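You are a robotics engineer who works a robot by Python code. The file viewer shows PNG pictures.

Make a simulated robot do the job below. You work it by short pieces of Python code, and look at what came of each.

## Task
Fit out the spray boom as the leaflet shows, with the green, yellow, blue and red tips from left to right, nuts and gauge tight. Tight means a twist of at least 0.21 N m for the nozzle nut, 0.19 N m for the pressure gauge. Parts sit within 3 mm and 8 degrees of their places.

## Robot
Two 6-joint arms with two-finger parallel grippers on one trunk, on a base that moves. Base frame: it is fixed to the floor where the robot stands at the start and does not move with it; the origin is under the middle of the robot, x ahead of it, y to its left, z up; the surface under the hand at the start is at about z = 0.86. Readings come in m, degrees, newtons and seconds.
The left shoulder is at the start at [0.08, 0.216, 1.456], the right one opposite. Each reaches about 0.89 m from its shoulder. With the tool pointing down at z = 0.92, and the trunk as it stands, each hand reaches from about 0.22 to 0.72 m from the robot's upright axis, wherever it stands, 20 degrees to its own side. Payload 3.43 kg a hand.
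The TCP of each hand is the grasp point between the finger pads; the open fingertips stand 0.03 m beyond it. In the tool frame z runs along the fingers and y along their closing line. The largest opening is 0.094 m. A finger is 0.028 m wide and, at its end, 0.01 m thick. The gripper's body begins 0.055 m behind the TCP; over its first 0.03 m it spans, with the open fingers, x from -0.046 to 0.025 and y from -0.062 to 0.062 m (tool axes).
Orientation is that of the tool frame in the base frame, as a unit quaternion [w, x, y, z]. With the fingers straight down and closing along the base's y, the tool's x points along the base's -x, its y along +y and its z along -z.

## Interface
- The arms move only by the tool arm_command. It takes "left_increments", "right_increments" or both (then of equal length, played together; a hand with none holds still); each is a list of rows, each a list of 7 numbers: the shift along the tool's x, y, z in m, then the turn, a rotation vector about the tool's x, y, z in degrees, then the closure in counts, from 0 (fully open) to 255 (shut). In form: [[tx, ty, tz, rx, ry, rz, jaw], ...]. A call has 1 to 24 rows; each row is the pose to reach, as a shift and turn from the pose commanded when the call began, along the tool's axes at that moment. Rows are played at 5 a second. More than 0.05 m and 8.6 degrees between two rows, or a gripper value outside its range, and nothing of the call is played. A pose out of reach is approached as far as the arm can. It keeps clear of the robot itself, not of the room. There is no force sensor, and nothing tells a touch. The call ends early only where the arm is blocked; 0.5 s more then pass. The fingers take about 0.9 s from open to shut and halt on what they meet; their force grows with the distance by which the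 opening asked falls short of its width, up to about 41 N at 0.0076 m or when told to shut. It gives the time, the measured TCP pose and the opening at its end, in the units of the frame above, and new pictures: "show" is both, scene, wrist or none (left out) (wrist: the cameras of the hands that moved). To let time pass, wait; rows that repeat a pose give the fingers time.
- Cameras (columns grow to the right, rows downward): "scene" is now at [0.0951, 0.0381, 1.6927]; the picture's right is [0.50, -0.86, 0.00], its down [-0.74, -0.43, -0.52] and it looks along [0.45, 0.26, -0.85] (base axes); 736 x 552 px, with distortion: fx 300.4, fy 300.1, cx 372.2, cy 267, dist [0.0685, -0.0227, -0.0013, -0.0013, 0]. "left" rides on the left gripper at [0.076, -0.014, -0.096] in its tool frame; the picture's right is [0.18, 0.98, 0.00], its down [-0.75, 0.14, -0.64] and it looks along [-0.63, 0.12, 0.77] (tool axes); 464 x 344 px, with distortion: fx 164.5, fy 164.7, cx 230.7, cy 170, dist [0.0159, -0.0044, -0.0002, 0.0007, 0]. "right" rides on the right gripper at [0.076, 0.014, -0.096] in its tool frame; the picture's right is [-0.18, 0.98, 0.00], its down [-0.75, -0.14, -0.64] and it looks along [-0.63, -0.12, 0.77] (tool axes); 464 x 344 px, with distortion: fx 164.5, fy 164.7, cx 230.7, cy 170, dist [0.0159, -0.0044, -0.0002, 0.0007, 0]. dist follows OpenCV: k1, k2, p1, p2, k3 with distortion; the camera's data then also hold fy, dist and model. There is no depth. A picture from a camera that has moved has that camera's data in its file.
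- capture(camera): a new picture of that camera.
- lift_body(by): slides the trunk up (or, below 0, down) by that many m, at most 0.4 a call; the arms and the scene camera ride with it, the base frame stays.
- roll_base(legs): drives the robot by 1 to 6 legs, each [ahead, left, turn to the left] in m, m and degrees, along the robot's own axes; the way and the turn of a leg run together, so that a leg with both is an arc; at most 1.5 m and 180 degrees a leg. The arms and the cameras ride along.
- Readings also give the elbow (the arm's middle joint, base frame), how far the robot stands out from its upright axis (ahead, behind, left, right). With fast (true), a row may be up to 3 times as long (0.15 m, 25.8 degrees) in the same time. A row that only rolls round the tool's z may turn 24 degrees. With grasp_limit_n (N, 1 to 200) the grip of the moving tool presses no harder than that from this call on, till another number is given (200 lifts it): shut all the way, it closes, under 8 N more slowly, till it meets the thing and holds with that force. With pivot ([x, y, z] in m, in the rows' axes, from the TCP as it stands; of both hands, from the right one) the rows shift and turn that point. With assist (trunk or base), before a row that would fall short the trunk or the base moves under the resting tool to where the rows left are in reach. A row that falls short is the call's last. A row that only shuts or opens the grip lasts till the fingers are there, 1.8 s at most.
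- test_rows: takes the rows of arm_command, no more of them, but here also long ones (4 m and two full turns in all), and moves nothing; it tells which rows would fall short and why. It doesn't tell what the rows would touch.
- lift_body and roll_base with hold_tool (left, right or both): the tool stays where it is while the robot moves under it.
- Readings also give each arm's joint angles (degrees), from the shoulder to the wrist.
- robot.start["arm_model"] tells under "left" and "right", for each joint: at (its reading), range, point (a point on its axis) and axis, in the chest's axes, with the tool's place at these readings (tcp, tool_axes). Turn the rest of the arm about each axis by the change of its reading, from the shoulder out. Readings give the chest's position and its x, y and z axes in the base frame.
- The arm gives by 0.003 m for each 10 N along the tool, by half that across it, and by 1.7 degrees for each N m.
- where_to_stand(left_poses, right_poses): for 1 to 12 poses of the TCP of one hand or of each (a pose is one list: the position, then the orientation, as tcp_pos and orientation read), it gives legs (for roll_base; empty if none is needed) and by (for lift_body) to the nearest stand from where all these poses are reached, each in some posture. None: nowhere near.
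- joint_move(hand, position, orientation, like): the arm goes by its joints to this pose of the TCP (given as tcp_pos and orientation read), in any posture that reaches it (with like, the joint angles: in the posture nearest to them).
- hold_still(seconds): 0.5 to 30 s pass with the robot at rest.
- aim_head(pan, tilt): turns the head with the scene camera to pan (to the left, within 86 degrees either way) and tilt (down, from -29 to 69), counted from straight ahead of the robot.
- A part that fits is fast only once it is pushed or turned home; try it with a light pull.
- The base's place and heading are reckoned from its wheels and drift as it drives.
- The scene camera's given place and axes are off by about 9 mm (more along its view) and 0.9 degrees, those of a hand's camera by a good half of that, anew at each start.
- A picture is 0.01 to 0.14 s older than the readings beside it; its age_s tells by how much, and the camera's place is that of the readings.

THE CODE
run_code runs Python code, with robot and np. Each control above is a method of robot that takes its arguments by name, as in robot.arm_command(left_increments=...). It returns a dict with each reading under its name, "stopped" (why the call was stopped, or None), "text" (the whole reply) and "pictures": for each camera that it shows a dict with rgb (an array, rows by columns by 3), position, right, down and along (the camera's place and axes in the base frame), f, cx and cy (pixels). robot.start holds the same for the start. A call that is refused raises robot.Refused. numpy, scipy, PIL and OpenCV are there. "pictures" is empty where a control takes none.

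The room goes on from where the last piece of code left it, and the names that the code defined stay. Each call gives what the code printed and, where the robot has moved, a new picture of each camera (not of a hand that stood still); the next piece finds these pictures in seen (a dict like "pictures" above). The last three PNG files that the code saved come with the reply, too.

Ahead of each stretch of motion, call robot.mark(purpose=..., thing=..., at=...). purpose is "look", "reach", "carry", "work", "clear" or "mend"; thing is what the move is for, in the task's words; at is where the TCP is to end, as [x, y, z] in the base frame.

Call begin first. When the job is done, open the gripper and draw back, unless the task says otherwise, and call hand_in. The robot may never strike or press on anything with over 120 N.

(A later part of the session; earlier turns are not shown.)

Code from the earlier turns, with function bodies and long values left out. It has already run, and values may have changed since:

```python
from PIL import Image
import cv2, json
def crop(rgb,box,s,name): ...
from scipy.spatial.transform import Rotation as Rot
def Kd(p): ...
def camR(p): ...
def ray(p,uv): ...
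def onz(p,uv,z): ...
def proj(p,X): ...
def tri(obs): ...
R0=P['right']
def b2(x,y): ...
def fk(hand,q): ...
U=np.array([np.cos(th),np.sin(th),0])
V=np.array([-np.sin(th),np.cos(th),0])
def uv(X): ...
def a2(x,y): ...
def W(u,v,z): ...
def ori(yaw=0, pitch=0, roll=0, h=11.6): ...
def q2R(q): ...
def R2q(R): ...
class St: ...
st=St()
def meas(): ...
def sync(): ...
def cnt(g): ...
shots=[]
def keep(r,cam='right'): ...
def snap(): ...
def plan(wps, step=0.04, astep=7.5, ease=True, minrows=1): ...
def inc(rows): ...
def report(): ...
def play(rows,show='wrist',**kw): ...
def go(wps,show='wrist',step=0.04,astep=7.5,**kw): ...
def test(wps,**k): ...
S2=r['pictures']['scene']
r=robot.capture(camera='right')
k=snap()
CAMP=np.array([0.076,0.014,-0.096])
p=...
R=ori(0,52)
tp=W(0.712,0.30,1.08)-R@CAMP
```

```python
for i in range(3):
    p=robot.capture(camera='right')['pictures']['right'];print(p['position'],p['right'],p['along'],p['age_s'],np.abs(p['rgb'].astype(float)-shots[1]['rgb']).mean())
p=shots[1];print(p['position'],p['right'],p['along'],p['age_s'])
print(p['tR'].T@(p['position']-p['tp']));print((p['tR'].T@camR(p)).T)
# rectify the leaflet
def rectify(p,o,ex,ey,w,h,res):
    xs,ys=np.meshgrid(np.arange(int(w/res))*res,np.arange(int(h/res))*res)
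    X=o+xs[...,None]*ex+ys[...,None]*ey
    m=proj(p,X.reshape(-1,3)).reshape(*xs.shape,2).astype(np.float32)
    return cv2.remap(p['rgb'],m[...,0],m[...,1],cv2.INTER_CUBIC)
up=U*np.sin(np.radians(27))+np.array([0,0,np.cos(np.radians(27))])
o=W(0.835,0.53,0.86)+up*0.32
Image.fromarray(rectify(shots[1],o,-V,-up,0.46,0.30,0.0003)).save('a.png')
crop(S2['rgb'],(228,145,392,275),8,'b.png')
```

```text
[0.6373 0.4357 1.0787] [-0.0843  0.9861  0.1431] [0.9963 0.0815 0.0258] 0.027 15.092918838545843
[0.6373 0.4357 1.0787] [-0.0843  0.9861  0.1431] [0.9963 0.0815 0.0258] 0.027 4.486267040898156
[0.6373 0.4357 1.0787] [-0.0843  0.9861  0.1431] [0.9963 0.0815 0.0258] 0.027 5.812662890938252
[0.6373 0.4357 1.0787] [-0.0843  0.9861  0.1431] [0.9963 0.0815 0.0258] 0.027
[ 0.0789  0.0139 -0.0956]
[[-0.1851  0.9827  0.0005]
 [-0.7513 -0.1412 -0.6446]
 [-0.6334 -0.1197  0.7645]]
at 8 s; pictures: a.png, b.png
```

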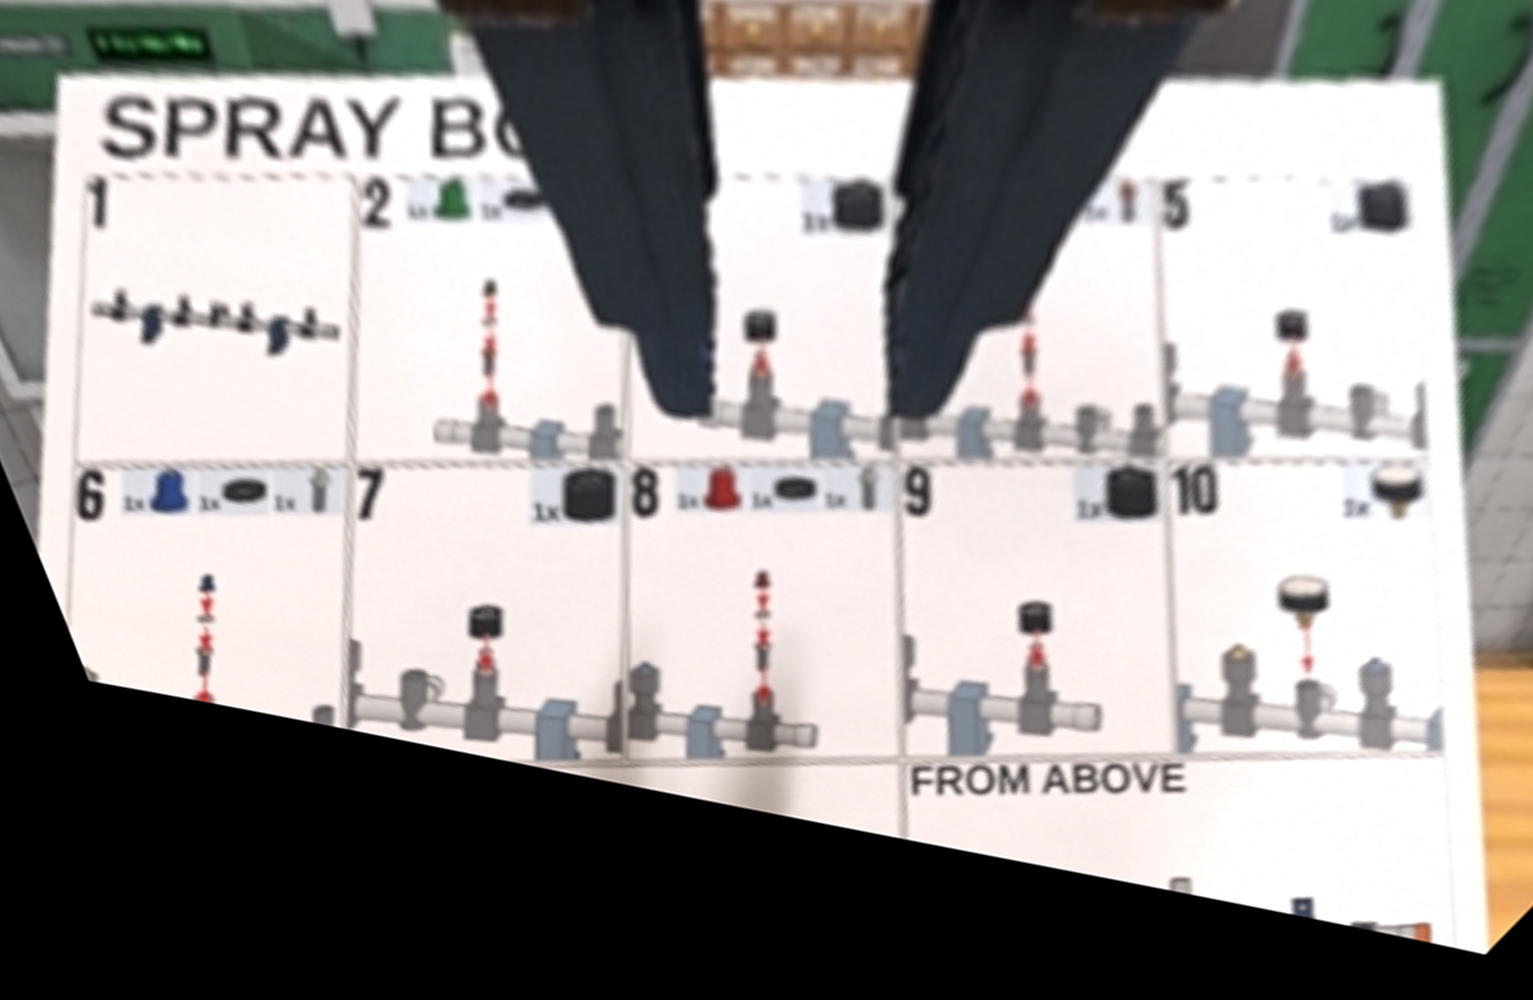

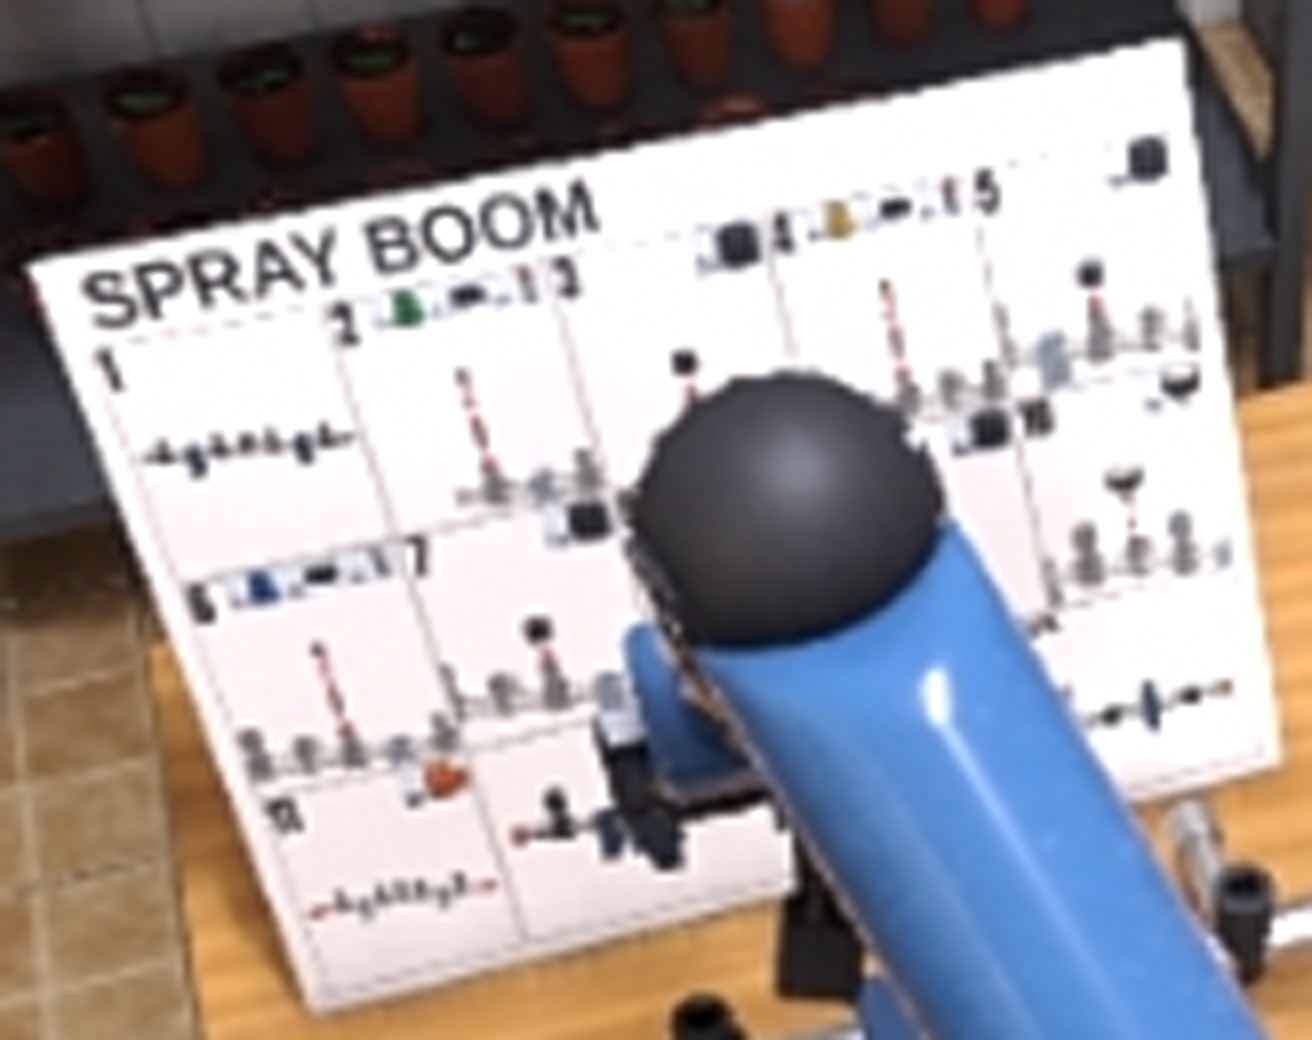

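```python
shots[0]['cp'],shots[0]['cR']=shots[0]['tp'],shots[0]['tR'];shots[1]['cp'],shots[1]['cR']=st.p,st.R
def keep(r,cam='right'):
    if cam in r['pictures']:
        p=dict(r['pictures'][cam]);p['tp'],p['tR']=meas();p['gap']=st.r['right_finger_gap'];p['cp'],p['cR']=st.p.copy(),st.R.copy();p['q']=st.r.get('right_joint angles');p['chest']=st.r.get('chest position');shots.append(p);return len(shots)-1
for px in [(290.5,44),(152.5,78),(96.5,88)]: print(uv(onz(shots[0],px,.965)))
tp=W(0.71,0.365,1.05)
test([(tp,ori(),0)])
robot.mark(purpose='reach',thing='orange strainer',at=W(0.60,0.42,0.93).tolist())
go([(tp,ori(),None)],step=0.03,astep=6.5)
crop(shots[-1]['rgb'],(0,0,464,230),3.4,'a.png')
```

```text
[0.7088 0.3574 0.965 ]
[0.711  0.2222 0.965 ]
[0.7088 0.161  0.965 ]
every row is in reach
t 9.9 stop None uvz [0.7083 0.3621 1.0518] err mm [-1.7 -2.9  1.8] rot [ 0.25 -0.2   0.01] gap 0.0302 q [-24.5, 34.9, 0.0, 75.5, -0.4, -110.3, 24.3] chest 1.4562
shot 2
at 10 s; pictures: scene, right, a.png
```

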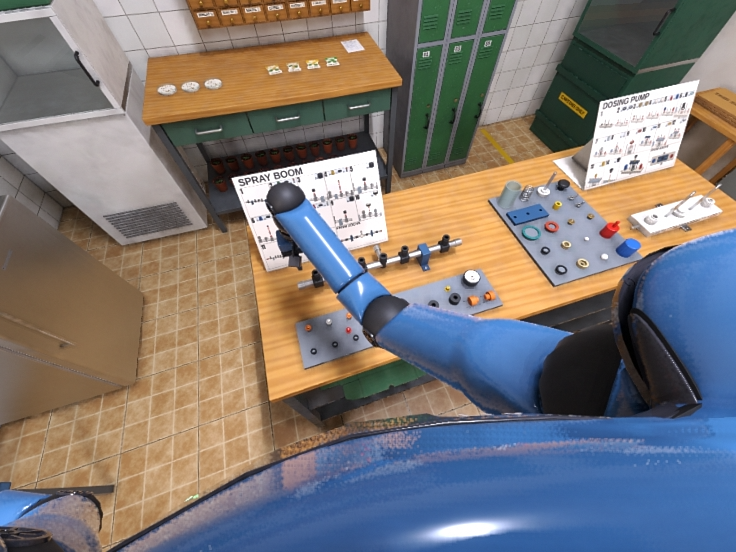

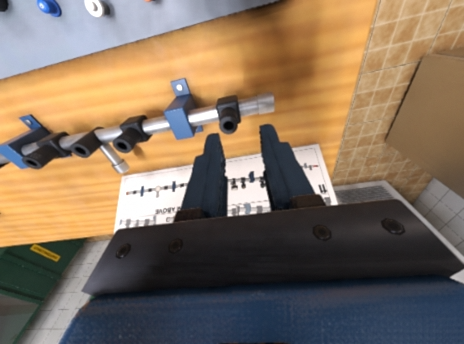

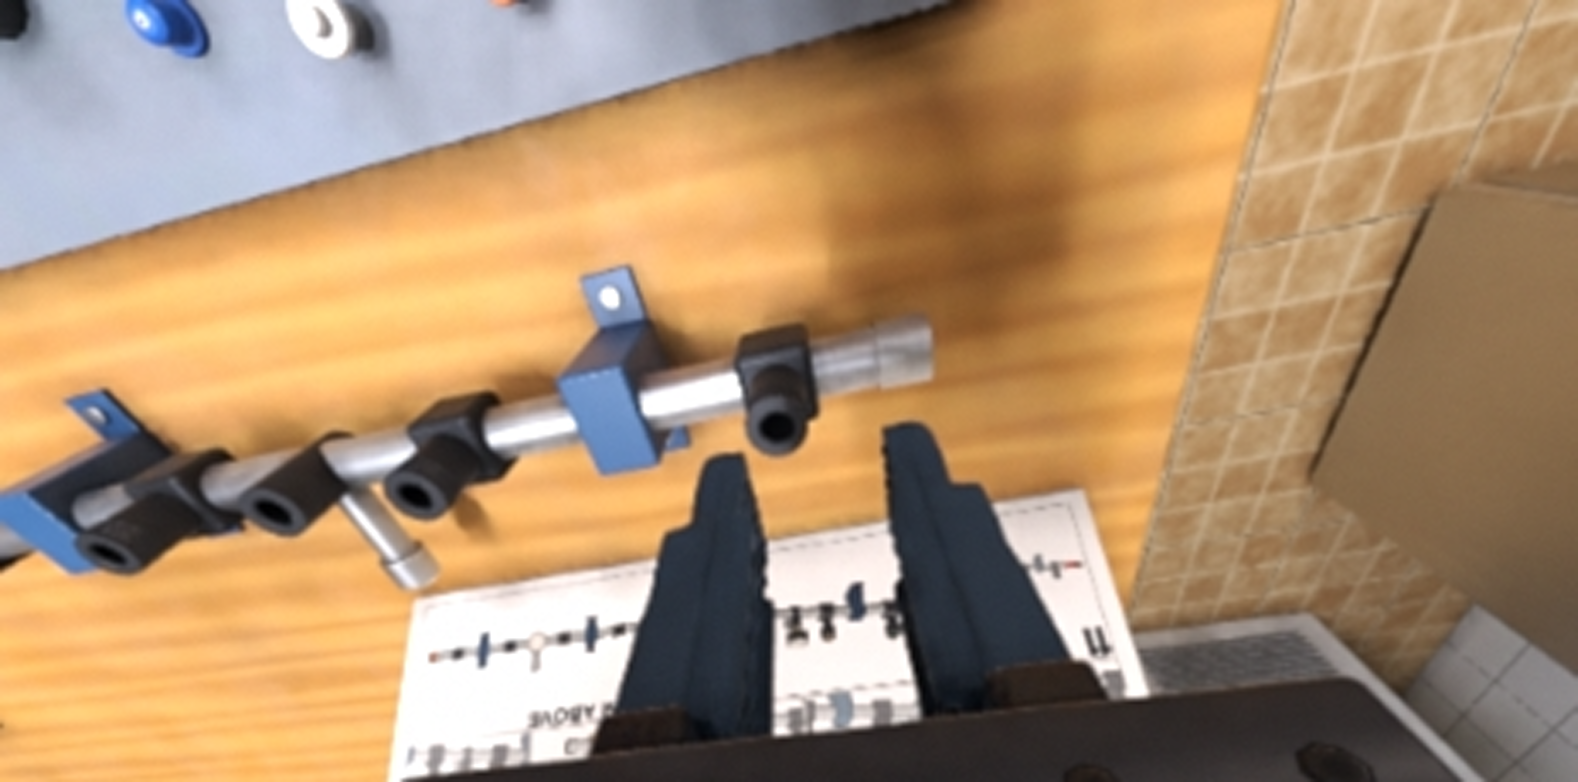

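```python
go([(W(0.585,0.405,1.0),ori(),None)],step=0.03)
crop(shots[-1]['rgb'],(0,0,464,230),3.4,'a.png')
for p in shots:
    print(np.round(1000*p['tR'].T@(p['position']-p['tp']),1),np.round(1000*p['cR'].T@(p['position']-p['cp']),1),np.round(Rot.from_matrix(p['cR'].T@camR(p)).as_rotvec(degrees=True),2),np.round(Rot.from_matrix(p['tR'].T@camR(p)).as_rotvec(degrees=True),2))
```

```text
t 11.4 stop None uvz [0.5835 0.4038 0.9998] err mm [-1.5 -1.2 -0.2] rot [ 0.26 -0.32  0.12] gap 0.0302 q [-35.5, 18.6, 0.0, 92.6, -0.5, -111.0, 35.3] chest 1.4561
shot 3
[ 77.2  13.8 -95. ] [ 77.2  13.8 -95. ] [-28.95 -35.16  95.98] [-28.95 -35.16  95.98]
[ 78.9  13.9 -95.6] [ 77.1  12.7 -95.3] [-28.86 -35.06  95.96] [-29.07 -35.11  96.05]
[ 76.6  15.4 -93.9] [ 78.6  12.9 -95.4] [-28.9  -35.3   95.87] [-28.9  -34.94  95.99]
[ 76.1  14.1 -95.2] [ 78.1  13.5 -94.5] [-29.08 -35.42  95.9 ] [-29.03 -34.93  95.94]
at 11 s; pictures: scene, right, a.png
```

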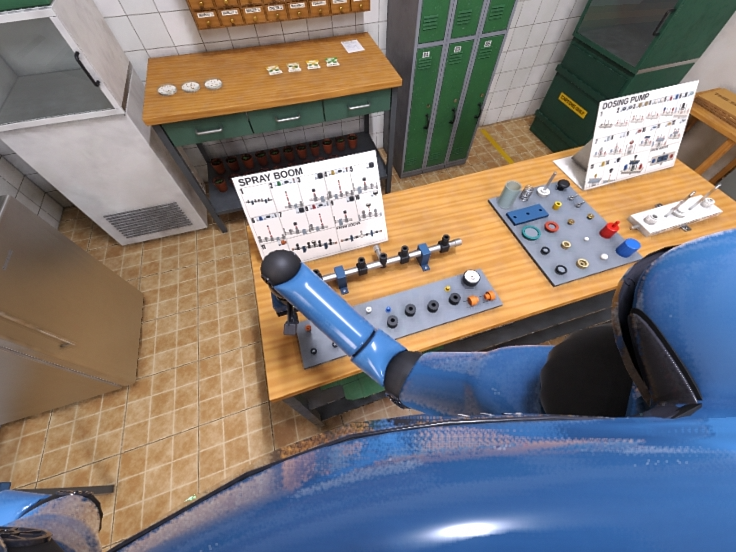

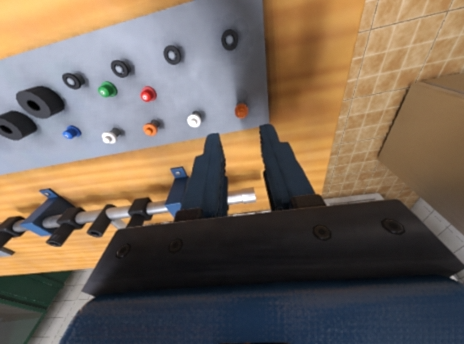

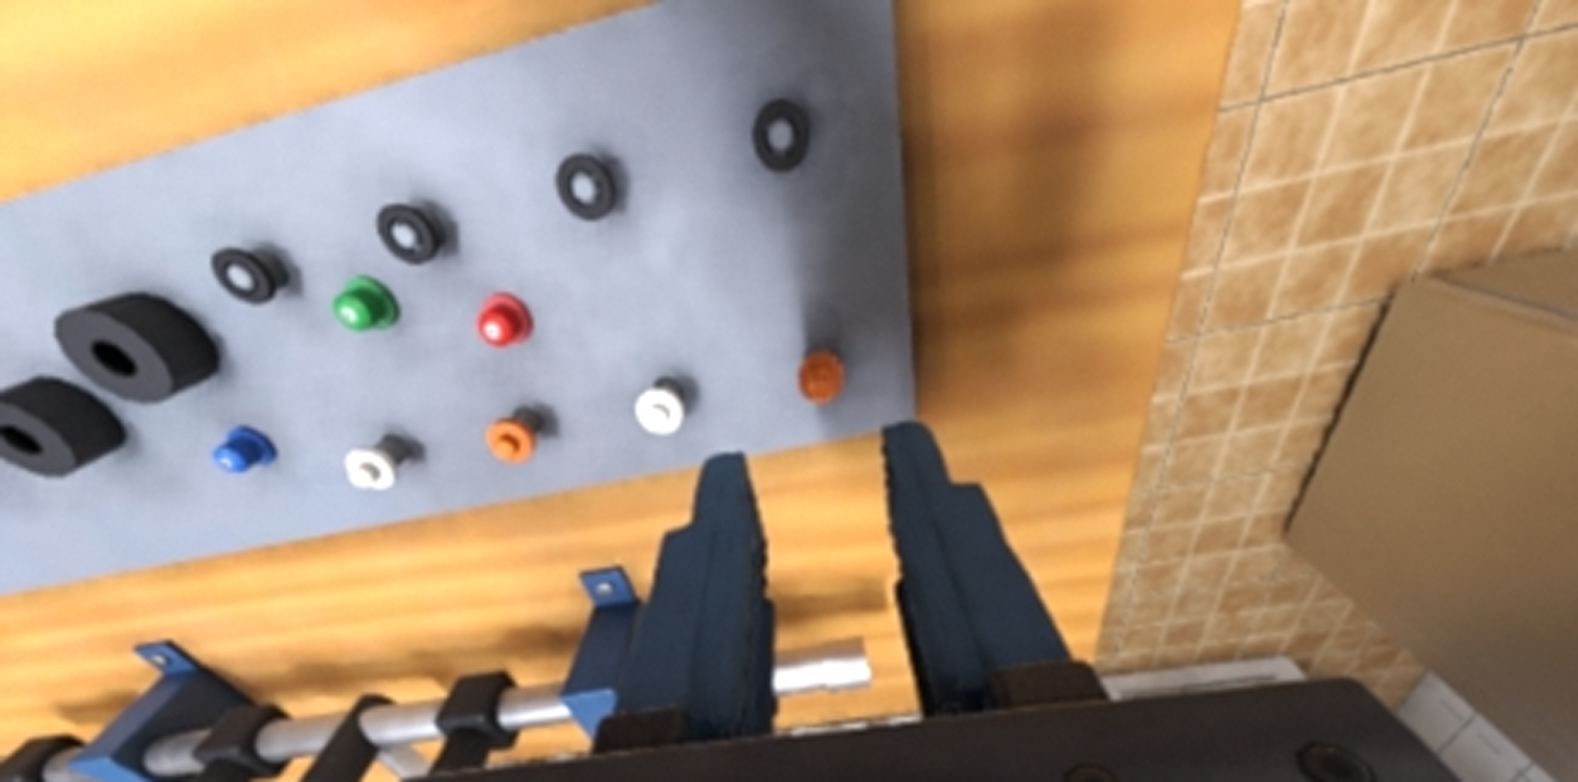

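```python
from PIL import ImageDraw
def zoom(items,name,half=16,s=12,cols=4,gamma=1.0,marks=None):
    # items: (shot, (cx,cy)) ; ticks give source pixel coordinates
    n=len(items);w=2*half*s;rows=(n+cols-1)//cols
    out=Image.new('RGB',(min(n,cols)*(w+4),rows*(w+4)))
    for i,it in enumerate(items):
        p=shots[it[0]] if isinstance(it[0],int) else it[0];cx,cy=int(round(it[1][0])),int(round(it[1][1]))
        x0,y0=cx-half,cy-half
        M=np.array([[1/s,0,x0],[0,1/s,y0]],float)
        im=cv2.warpAffine(p['rgb'],M,(w,w),flags=cv2.INTER_CUBIC|cv2.WARP_INVERSE_MAP)
        im=(255*(im/255.)**gamma).astype(np.uint8)
        im=Image.fromarray(im);d=ImageDraw.Draw(im)
        for x in range(x0,x0+2*half):
            if x%5==0: d.line([((x-x0)*s,0),((x-x0)*s,8)],fill=(255,255,0));d.text(((x-x0)*s+2,8),str(x),fill=(255,255,0))
        for y in range(y0,y0+2*half):
            if y%5==0: d.line([(0,(y-y0)*s),(8,(y-y0)*s)],fill=(255,255,0));d.text((10,(y-y0)*s-5),str(y),fill=(255,255,0))
        if len(it)>2:
            for pts,col in it[2]:
                for q in np.atleast_2d(pts):
                    X,Y=(q[0]-x0)*s,(q[1]-y0)*s;d.ellipse([X-1.2,Y-1.2,X+1.2,Y+1.2],fill=col)
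        out.paste(im,((i%cols)*(w+4),(i//cols)*(w+4)))
    out.save(name)
zoom([(3,(241,110)),(3,(194,120)),(3,(150,128)),(3,(110,137)),(3,(230,39)),(3,(72,80)),(3,(107,90)),(3,(71,132)),(2,(95,12)),(2,(48,12)),(2,(228,120)),(0,(288,38))],'a.png',gamma=.7)
print(tri([(shots[2],(94.3,6.5)),(shots[3],(108.3,138))]))
print(tri([(shots[2],(41.3,4.8)),(shots[3],(65.5,135))]))
print(tri([(shots[2],(179,87)),(shots[3],(177,172.5))]))
print(tri([(shots[2],(228,124.3)),(shots[0],(290.5,44))]))
print(tri([(shots[2],(120.5,144.3)),(shots[0],(152.5,78))]))
```

```text
(array([0.5266, 0.3491, 0.8977]), [array([-0.6, -0.2]), array([0.5, 0. ])])
(array([0.5259, 0.2895, 0.8932]), [array([-0.4, -0.1]), array([0.3, 0. ])])
(array([0.61  , 0.4176, 0.8712]), [array([-0.2, -0. ]), array([0.1, 0. ])])
(array([0.6258, 0.4944, 0.9611]), [array([-0. , -1.2]), array([-0.3,  1.9])])
(array([0.6515, 0.3616, 0.9682]), [array([-0.1, -1.3]), array([0.4, 1.8])])
at 11 s; pictures: a.png
```

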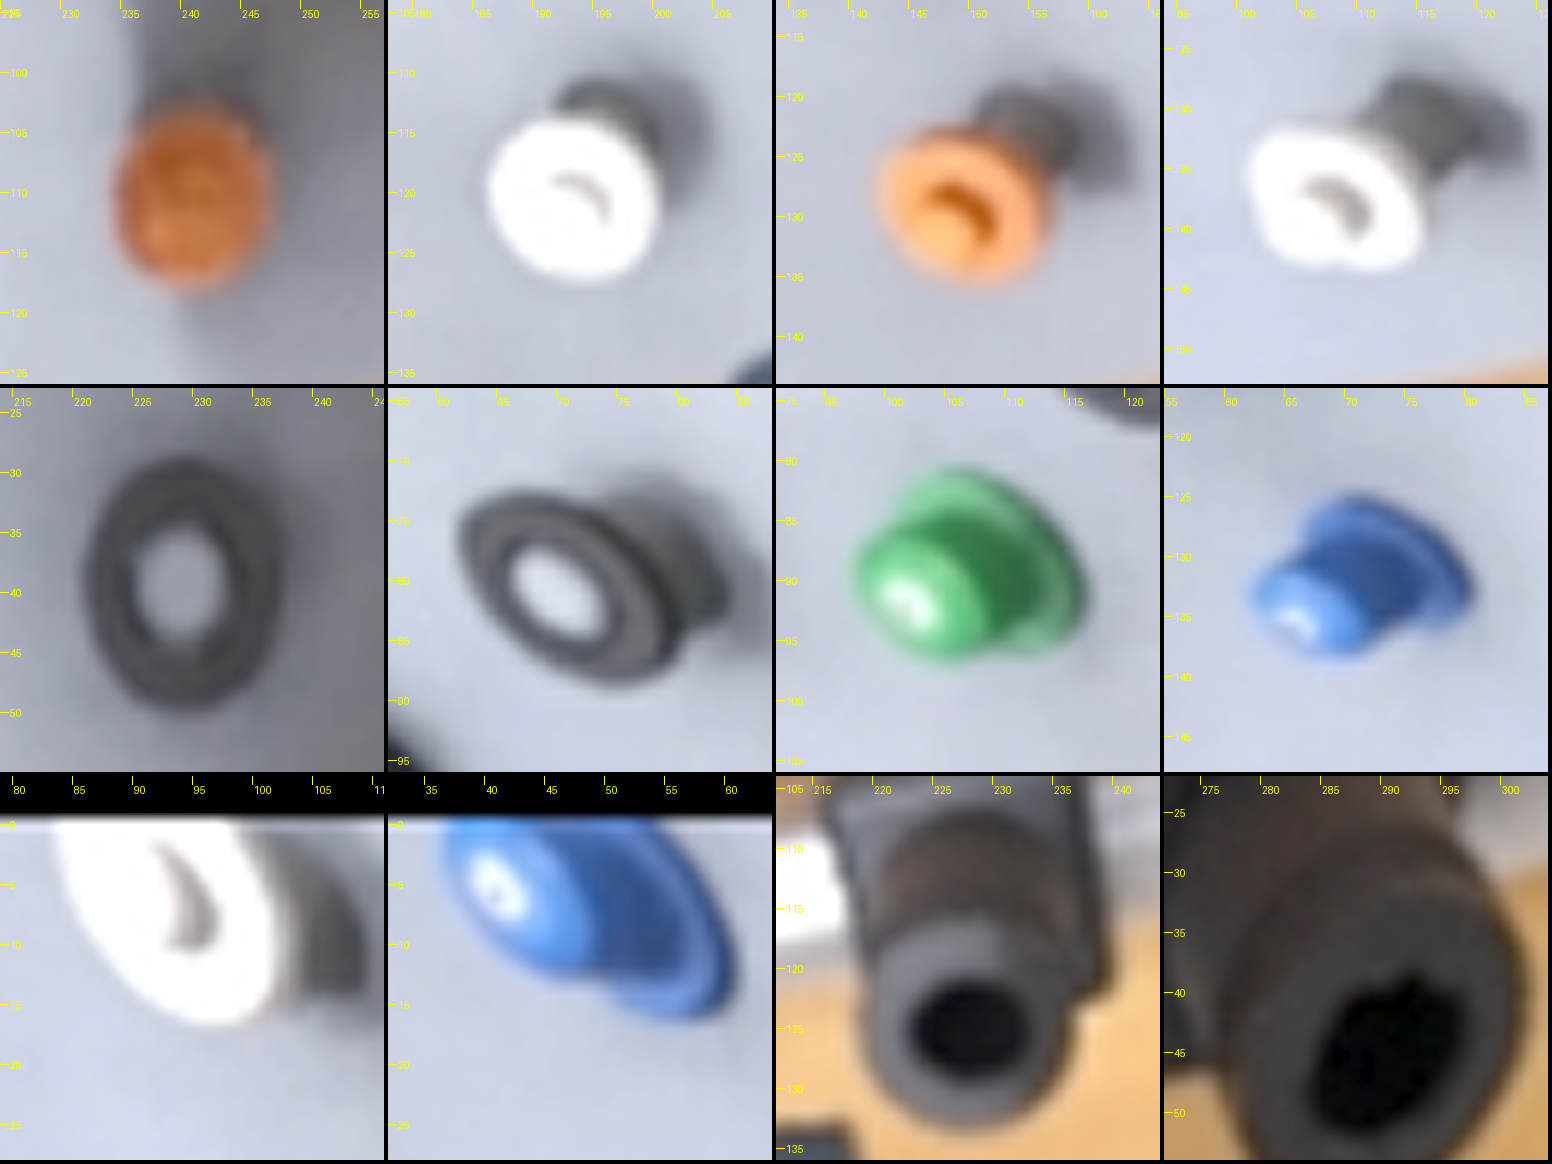

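```python
X=onz(shots[3],(240.7,110.5),.895);print(uv(X))
tp=np.array([X[0],X[1],0.962])
test([(tp,ori(-90),0)])
go([(tp,ori(-90),None)],astep=8)
crop(shots[-1]['rgb'],(0,0,464,230),3.4,'a.png')
```

```text
[0.5825 0.4159 0.895 ]
every row is in reach
t 14.9 stop None uvz [0.5823 0.4142 0.9603] err mm [-0.2 -1.7 -1.7] rot [ 0.03 -0.32 -0.01] gap 0.0302 q [-36.7, 18.3, 0.0, 86.0, -0.3, -104.5, 126.5] chest 1.4555
shot 4
at 15 s; pictures: scene, right, a.png
```

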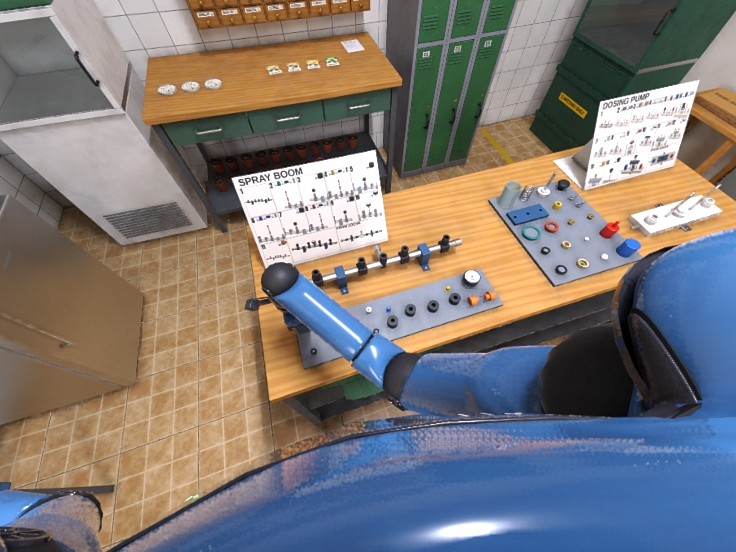

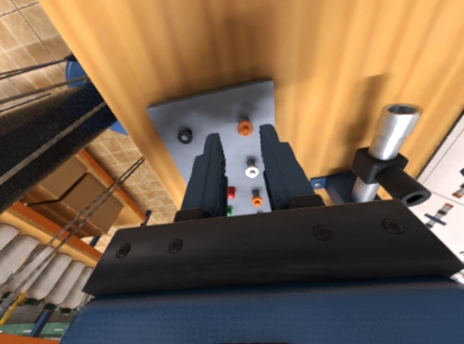

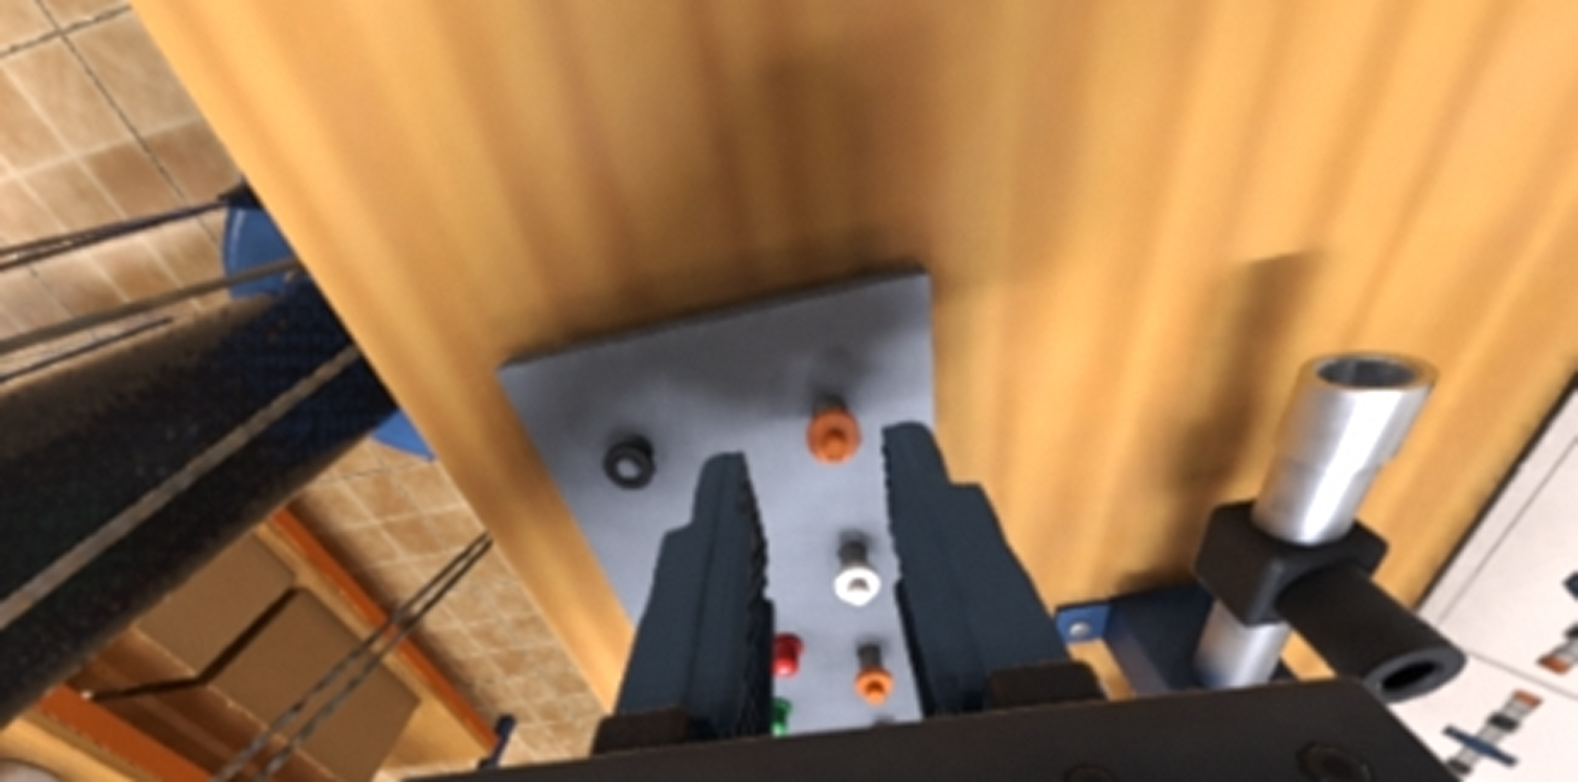

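```python
zoom([(2,(179,87)),(3,(177,172)),(4,(317,185)),(2,(28,121)),(3,(47,193)),(0,(6,49)),(4,(414,198)),(4,(245,128)),(4,(252,170)),(4,(257,200)),(4,(185,136)),(4,(404,110))],'a.png',gamma=.7)
zoom([(0,(152,78)),(2,(121,144)),(0,(97,88)),(2,(80,150)),(0,(42,105)),(2,(31,162)),(0,(136,118)),(2,(122,177)),(0,(362,70)),(2,(319,144)),(0,(179,131)),(2,(157,189))],'b.png',gamma=.7)
zoom([(0,(212,24)),(2,(174,109)),(0,(222,66)),(2,(185,138)),(4,(148,108)),(4,(272,80)),(3,(177,169)),(2,(179,80))],'c.png',gamma=.7)
```

```text
at 15 s; pictures: a.png, b.png, c.png
```

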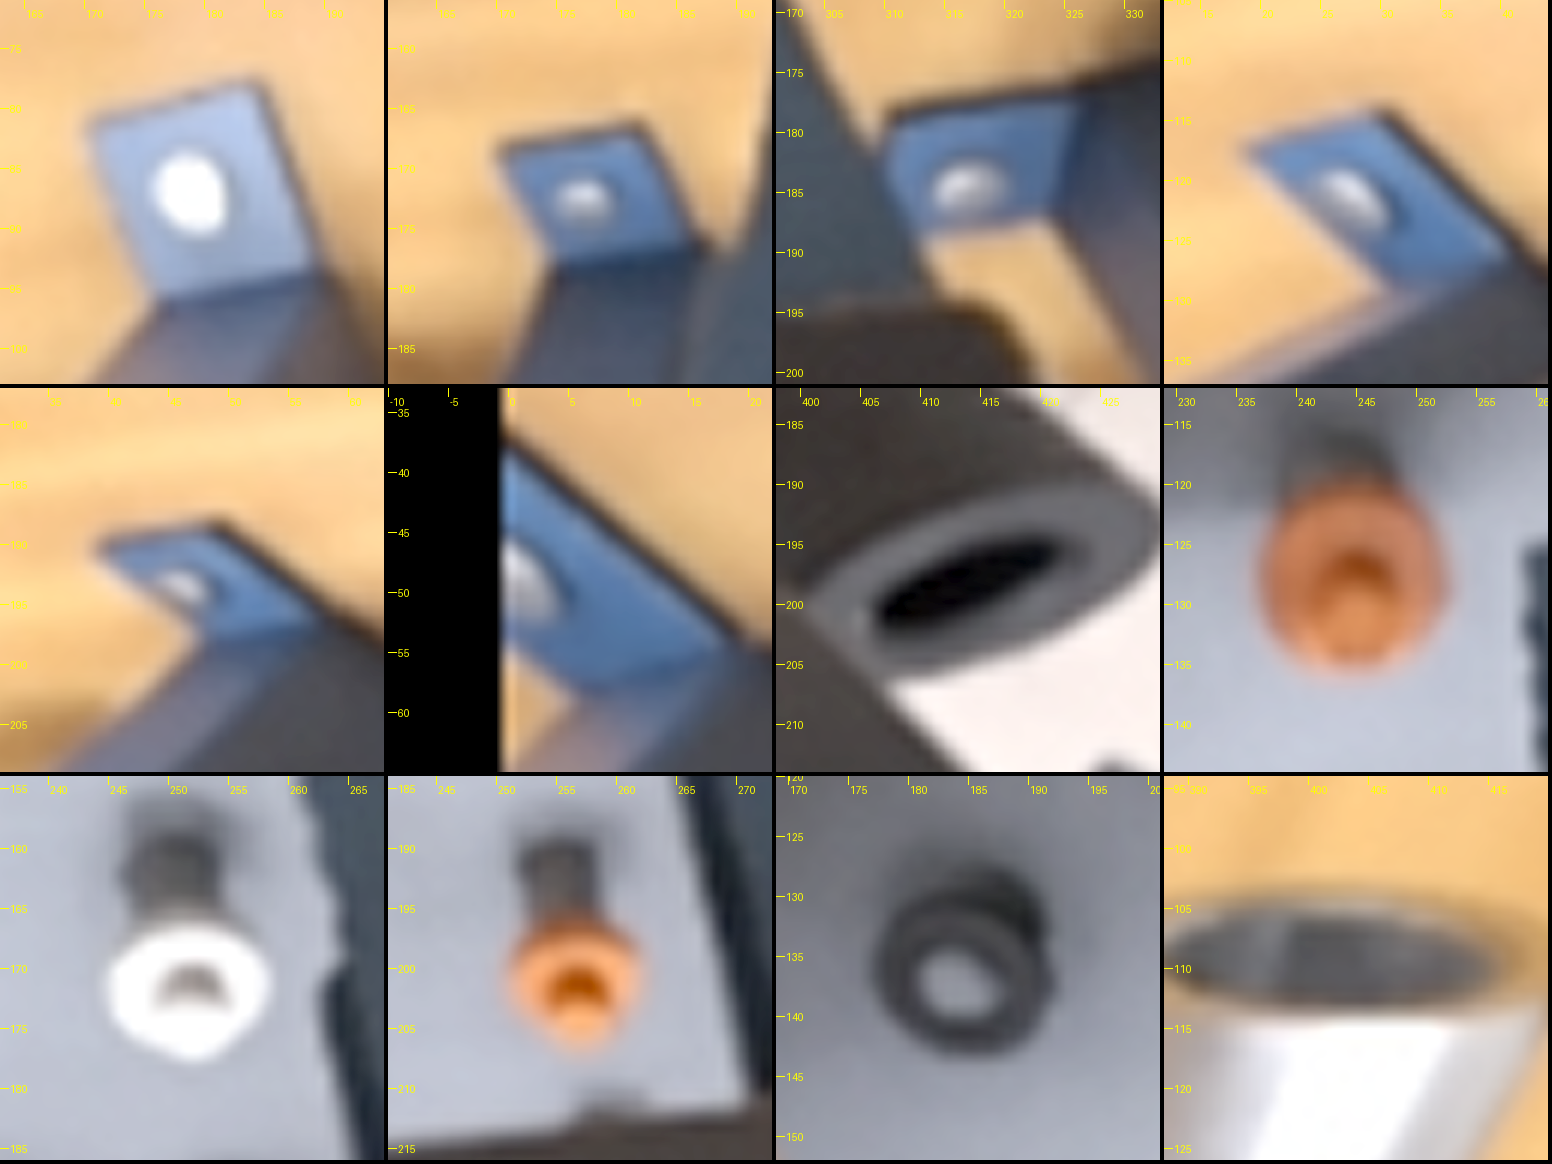

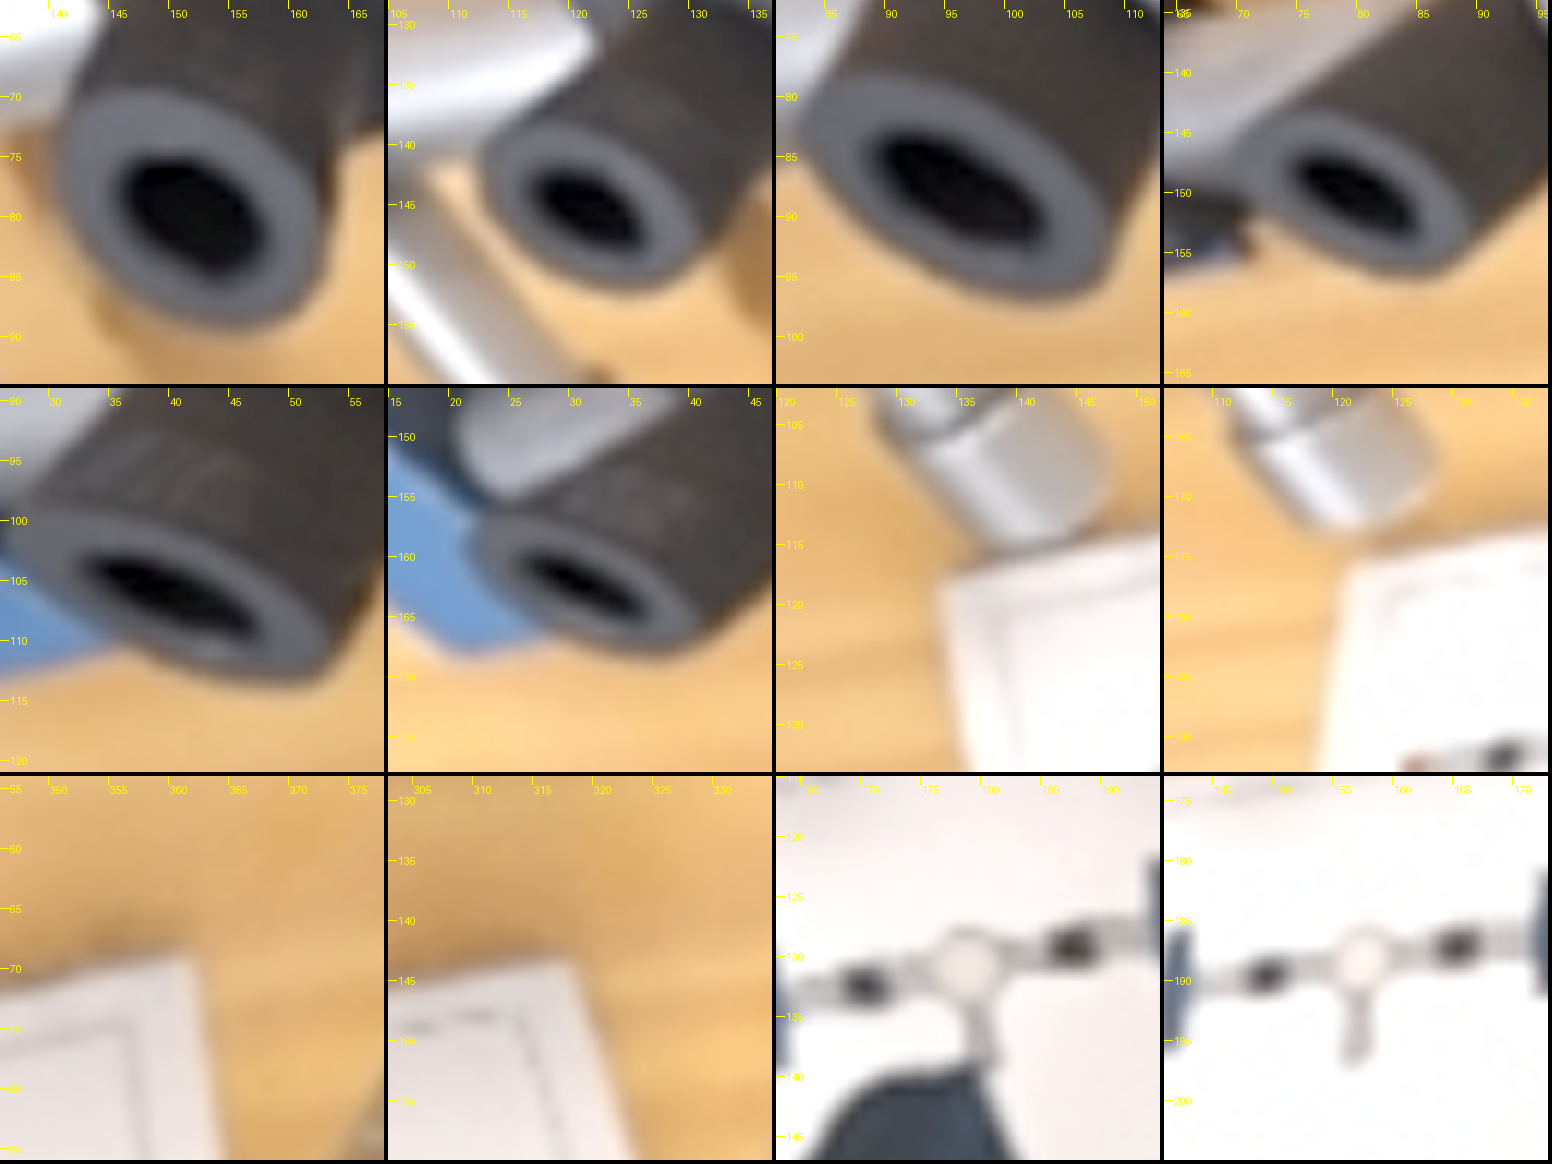

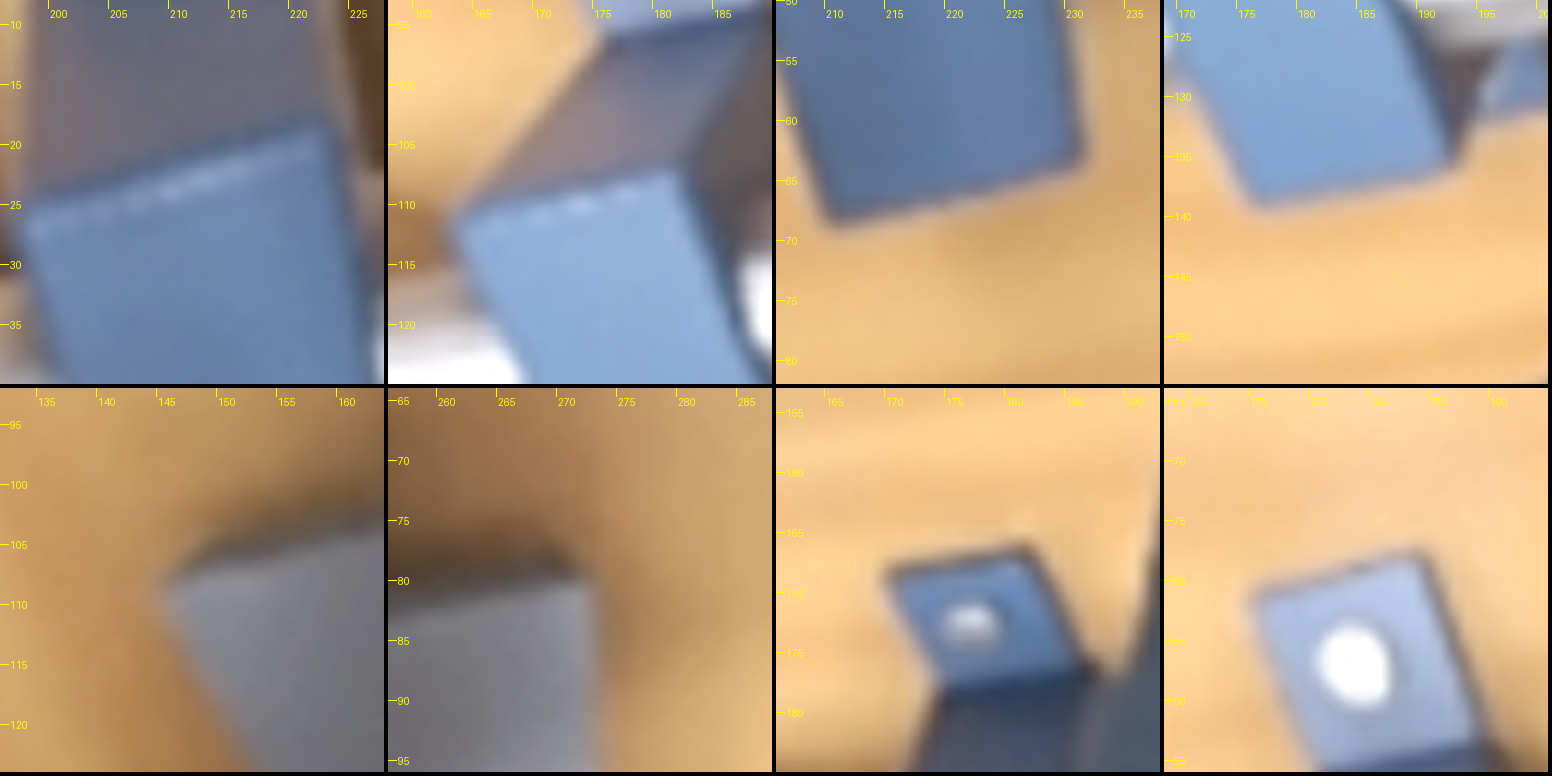

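```python
from scipy.optimize import least_squares
from scipy.ndimage import map_coordinates, gaussian_filter1d
# nominal mount
def mount_avg():
    rs=[p['tR'].T@camR(p) for p in shots]+[q2R(robot.start['right_orientation']).T@camR(R0)]
    return Rot.from_matrix(rs).mean().as_matrix()
a_=np.array([-0.076,-0.014,0.0924]);
MR=mount_avg();MP=np.array([0.0765,0.014,-0.0955]);print(MR.T)
he=np.zeros(6)   # correction of the mount: shift (tool axes, m), turn (tool axes, rad)
def camfrom(p,tp,tR,h=None):
    h=he if h is None else h
    Rc=tR@Rot.from_rotvec(h[3:]).as_matrix()@MR
    c=dict(p);c['position']=tp+tR@(MP+h[:3]);c['right'],c['down'],c['along']=Rc.T;return c
def prior(p):
    R1=camR(p)@MR.T;p1=p['position']-R1@MP
    R=Rot.from_matrix([R1,p['tR']]).mean(weights=[.6,.4]).as_matrix()
    return .6*p1+.4*p['tp'],R
def C(i):
    p=shots[i];return camfrom(p,*(p['ba'] if 'ba' in p else prior(p)))
def fitcircle(c,px,z,r0,dr=0.0015,pol=0,arc=None,n=48,fixr=False,it=3,chan=None,axes=None):
    img=c['rgb'].astype(float)
    X=onz(c,px,z) if len(px)==2 else np.array(px,float);r=r0
    ex,ey=(np.array([1.,0,0]),np.array([0,1.,0])) if axes is None else axes
    ang=np.linspace(0,2*np.pi,n,endpoint=False)
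    if arc is not None:   # degrees from the direction pointing away from the camera
        d=X-c['position'];a0=np.arctan2(d@ey,d@ex);ang=a0+np.radians(np.concatenate([np.arange(a,b+.1,360/n) for a,b in arc]))
    D=np.cos(ang)[:,None]*ex+np.sin(ang)[:,None]*ey
    for k in range(it):
        rr=r+np.linspace(-dr,dr,41)
        Q=X+D[:,None,:]*rr[None,:,None]
        m=proj(c,Q.reshape(-1,3))
        v=np.stack([map_coordinates(img[...,j],[m[:,1],m[:,0]],order=3,mode='nearest') for j in range(3)],-1).reshape(len(ang),41,3)
        if chan is not None: v=(v@np.array(chan,float))[...,None]
        g=gaussian_filter1d(v,2.0,axis=1,order=1,mode='nearest')
        s=np.linalg.norm(g,axis=2) if pol==0 else pol*g.sum(2)
        j=s[:,2:-2].argmax(1)+2;ii=np.arange(len(ang))
        a,b,cc=s[ii,j-1],s[ii,j],s[ii,j+1];off=np.clip(.5*(a-cc)/(a-2*b+cc-1e-9),-1,1)
        re=rr[j]+off*(rr[1]-rr[0]);w=np.clip(b/np.median(np.abs(b)),0.05,1.)
        E=X+D*re[:,None];e2=np.c_[(E-X)@ex,(E-X)@ey]*1000
        f=lambda x:w*(np.linalg.norm(e2-x[:2],axis=1)-(r0*1000 if fixr else x[2]))
        s_=least_squares(f,[0,0,r*1000],loss='cauchy',f_scale=.2);X=X+(s_.x[0]*ex+s_.x[1]*ey)/1000
        if not fixr: r=s_.x[2]/1000
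    return dict(X=X,r=r,px=proj(c,X)[0],E=proj(c,E),res=np.median(np.abs(s_.fun)))
obs={}
def ob(name,i,px,s=.3): obs.setdefault(name,{})[i]=(np.array(px,float),s)
items=[]
def oc(name,i,px,z,r0,s=.2,**k):
    f=fitcircle(C(i),px,z,r0,**k);ob(name,i,f['px'],s);items.append((i,f['px'],[(f['E'],(0,255,0)),(f['px'],(255,0,0))]));print(name,i,np.round(f['px'],2),'d',round(f['r']*2000,2),'res',round(f['res'],2),uv(f['X']));return f
for n,i,px in [('b1',0,(290.5,45.5)),('b1',2,(228,125)),('b1',4,(414,198.5)),('b2',0,(152,80)),('b2',2,(121.5,145.3)),('g',0,(96,88)),('g',2,(80,150)),('b3',0,(40.3,106.2)),('b3',2,(31,162.4))]: oc(n,i,px,.965,.005,pol=1)
for n,i,px in [('or1',3,(241,110.3)),('or1',4,(244.7,127.7)),('wh1',3,(193.5,120.5)),('wh1',4,(251.7,171.4)),('or2',3,(149.7,129)),('or2',4,(256.7,200.5))]: oc(n,i,px,.896,.008,s=.3)
for n,i,px in [('s1',3,(229,39.5)),('s1',4,(184.2,137))]: oc(n,i,px,.885,.0037,pol=-1,s=.3,dr=.0012)
zoom(items,'a.png',cols=5,s=9,gamma=.7)
```

```text
[[-0.1838  0.983   0.0005]
 [-0.753  -0.1404 -0.6428]
 [-0.6318 -0.1185  0.766 ]]
b1 0 [290.26  45.55] d 10.76 res 0.15 [0.7102 0.3577 0.965 ]
b1 2 [228.06 125.28] d 11.34 res 0.11 [0.7138 0.3579 0.965 ]
b1 4 [413.42 198.62] d 10.33 res 0.36 [0.7275 0.3566 0.965 ]
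b2 0 [152.01  79.99] d 11.13 res 0.15 [0.713  0.2208 0.965 ]
b2 2 [121.58 145.49] d 10.57 res 0.16 [0.7163 0.2186 0.965 ]
g 0 [96.32 87.82] d 11.02 res 0.22 [0.7088 0.1612 0.965 ]
g 2 [ 80.04 150.42] d 11.3 res 0.25 [0.7134 0.1609 0.965 ]
b3 0 [ 41.02 106.41] d 9.96 res 0.17 [0.7154 0.0849 0.965 ]
b3 2 [ 30.86 162.43] d 10.23 res 0.62 [0.7186 0.0791 0.965 ]
or1 3 [241.03 110.22] d 16.22 res 0.18 [0.5817 0.4163 0.896 ]
or1 4 [244.82 128.57] d 16.48 res 0.21 [0.5975 0.4114 0.896 ]
wh1 3 [193.46 120.79] d 17.49 res 0.1 [0.5839 0.3553 0.896 ]
wh1 4 [251.64 171.83] d 17.23 res 0.13 [0.5984 0.3502 0.896 ]
or2 3 [149.29 129.59] d 16.63 res 0.2 [0.5849 0.2944 0.896 ]
or2 4 [256.43 200.34] d 12.72 res 0.28 [0.5996 0.2922 0.896 ]
s1 3 [229.01  39.3 ] d 6.72 res 0.14 [0.5141 0.4145 0.885 ]
s1 4 [184.08 137.41] d 6.74 res 0.11 [0.5266 0.408  0.885 ]
at 15 s; pictures: a.png
```

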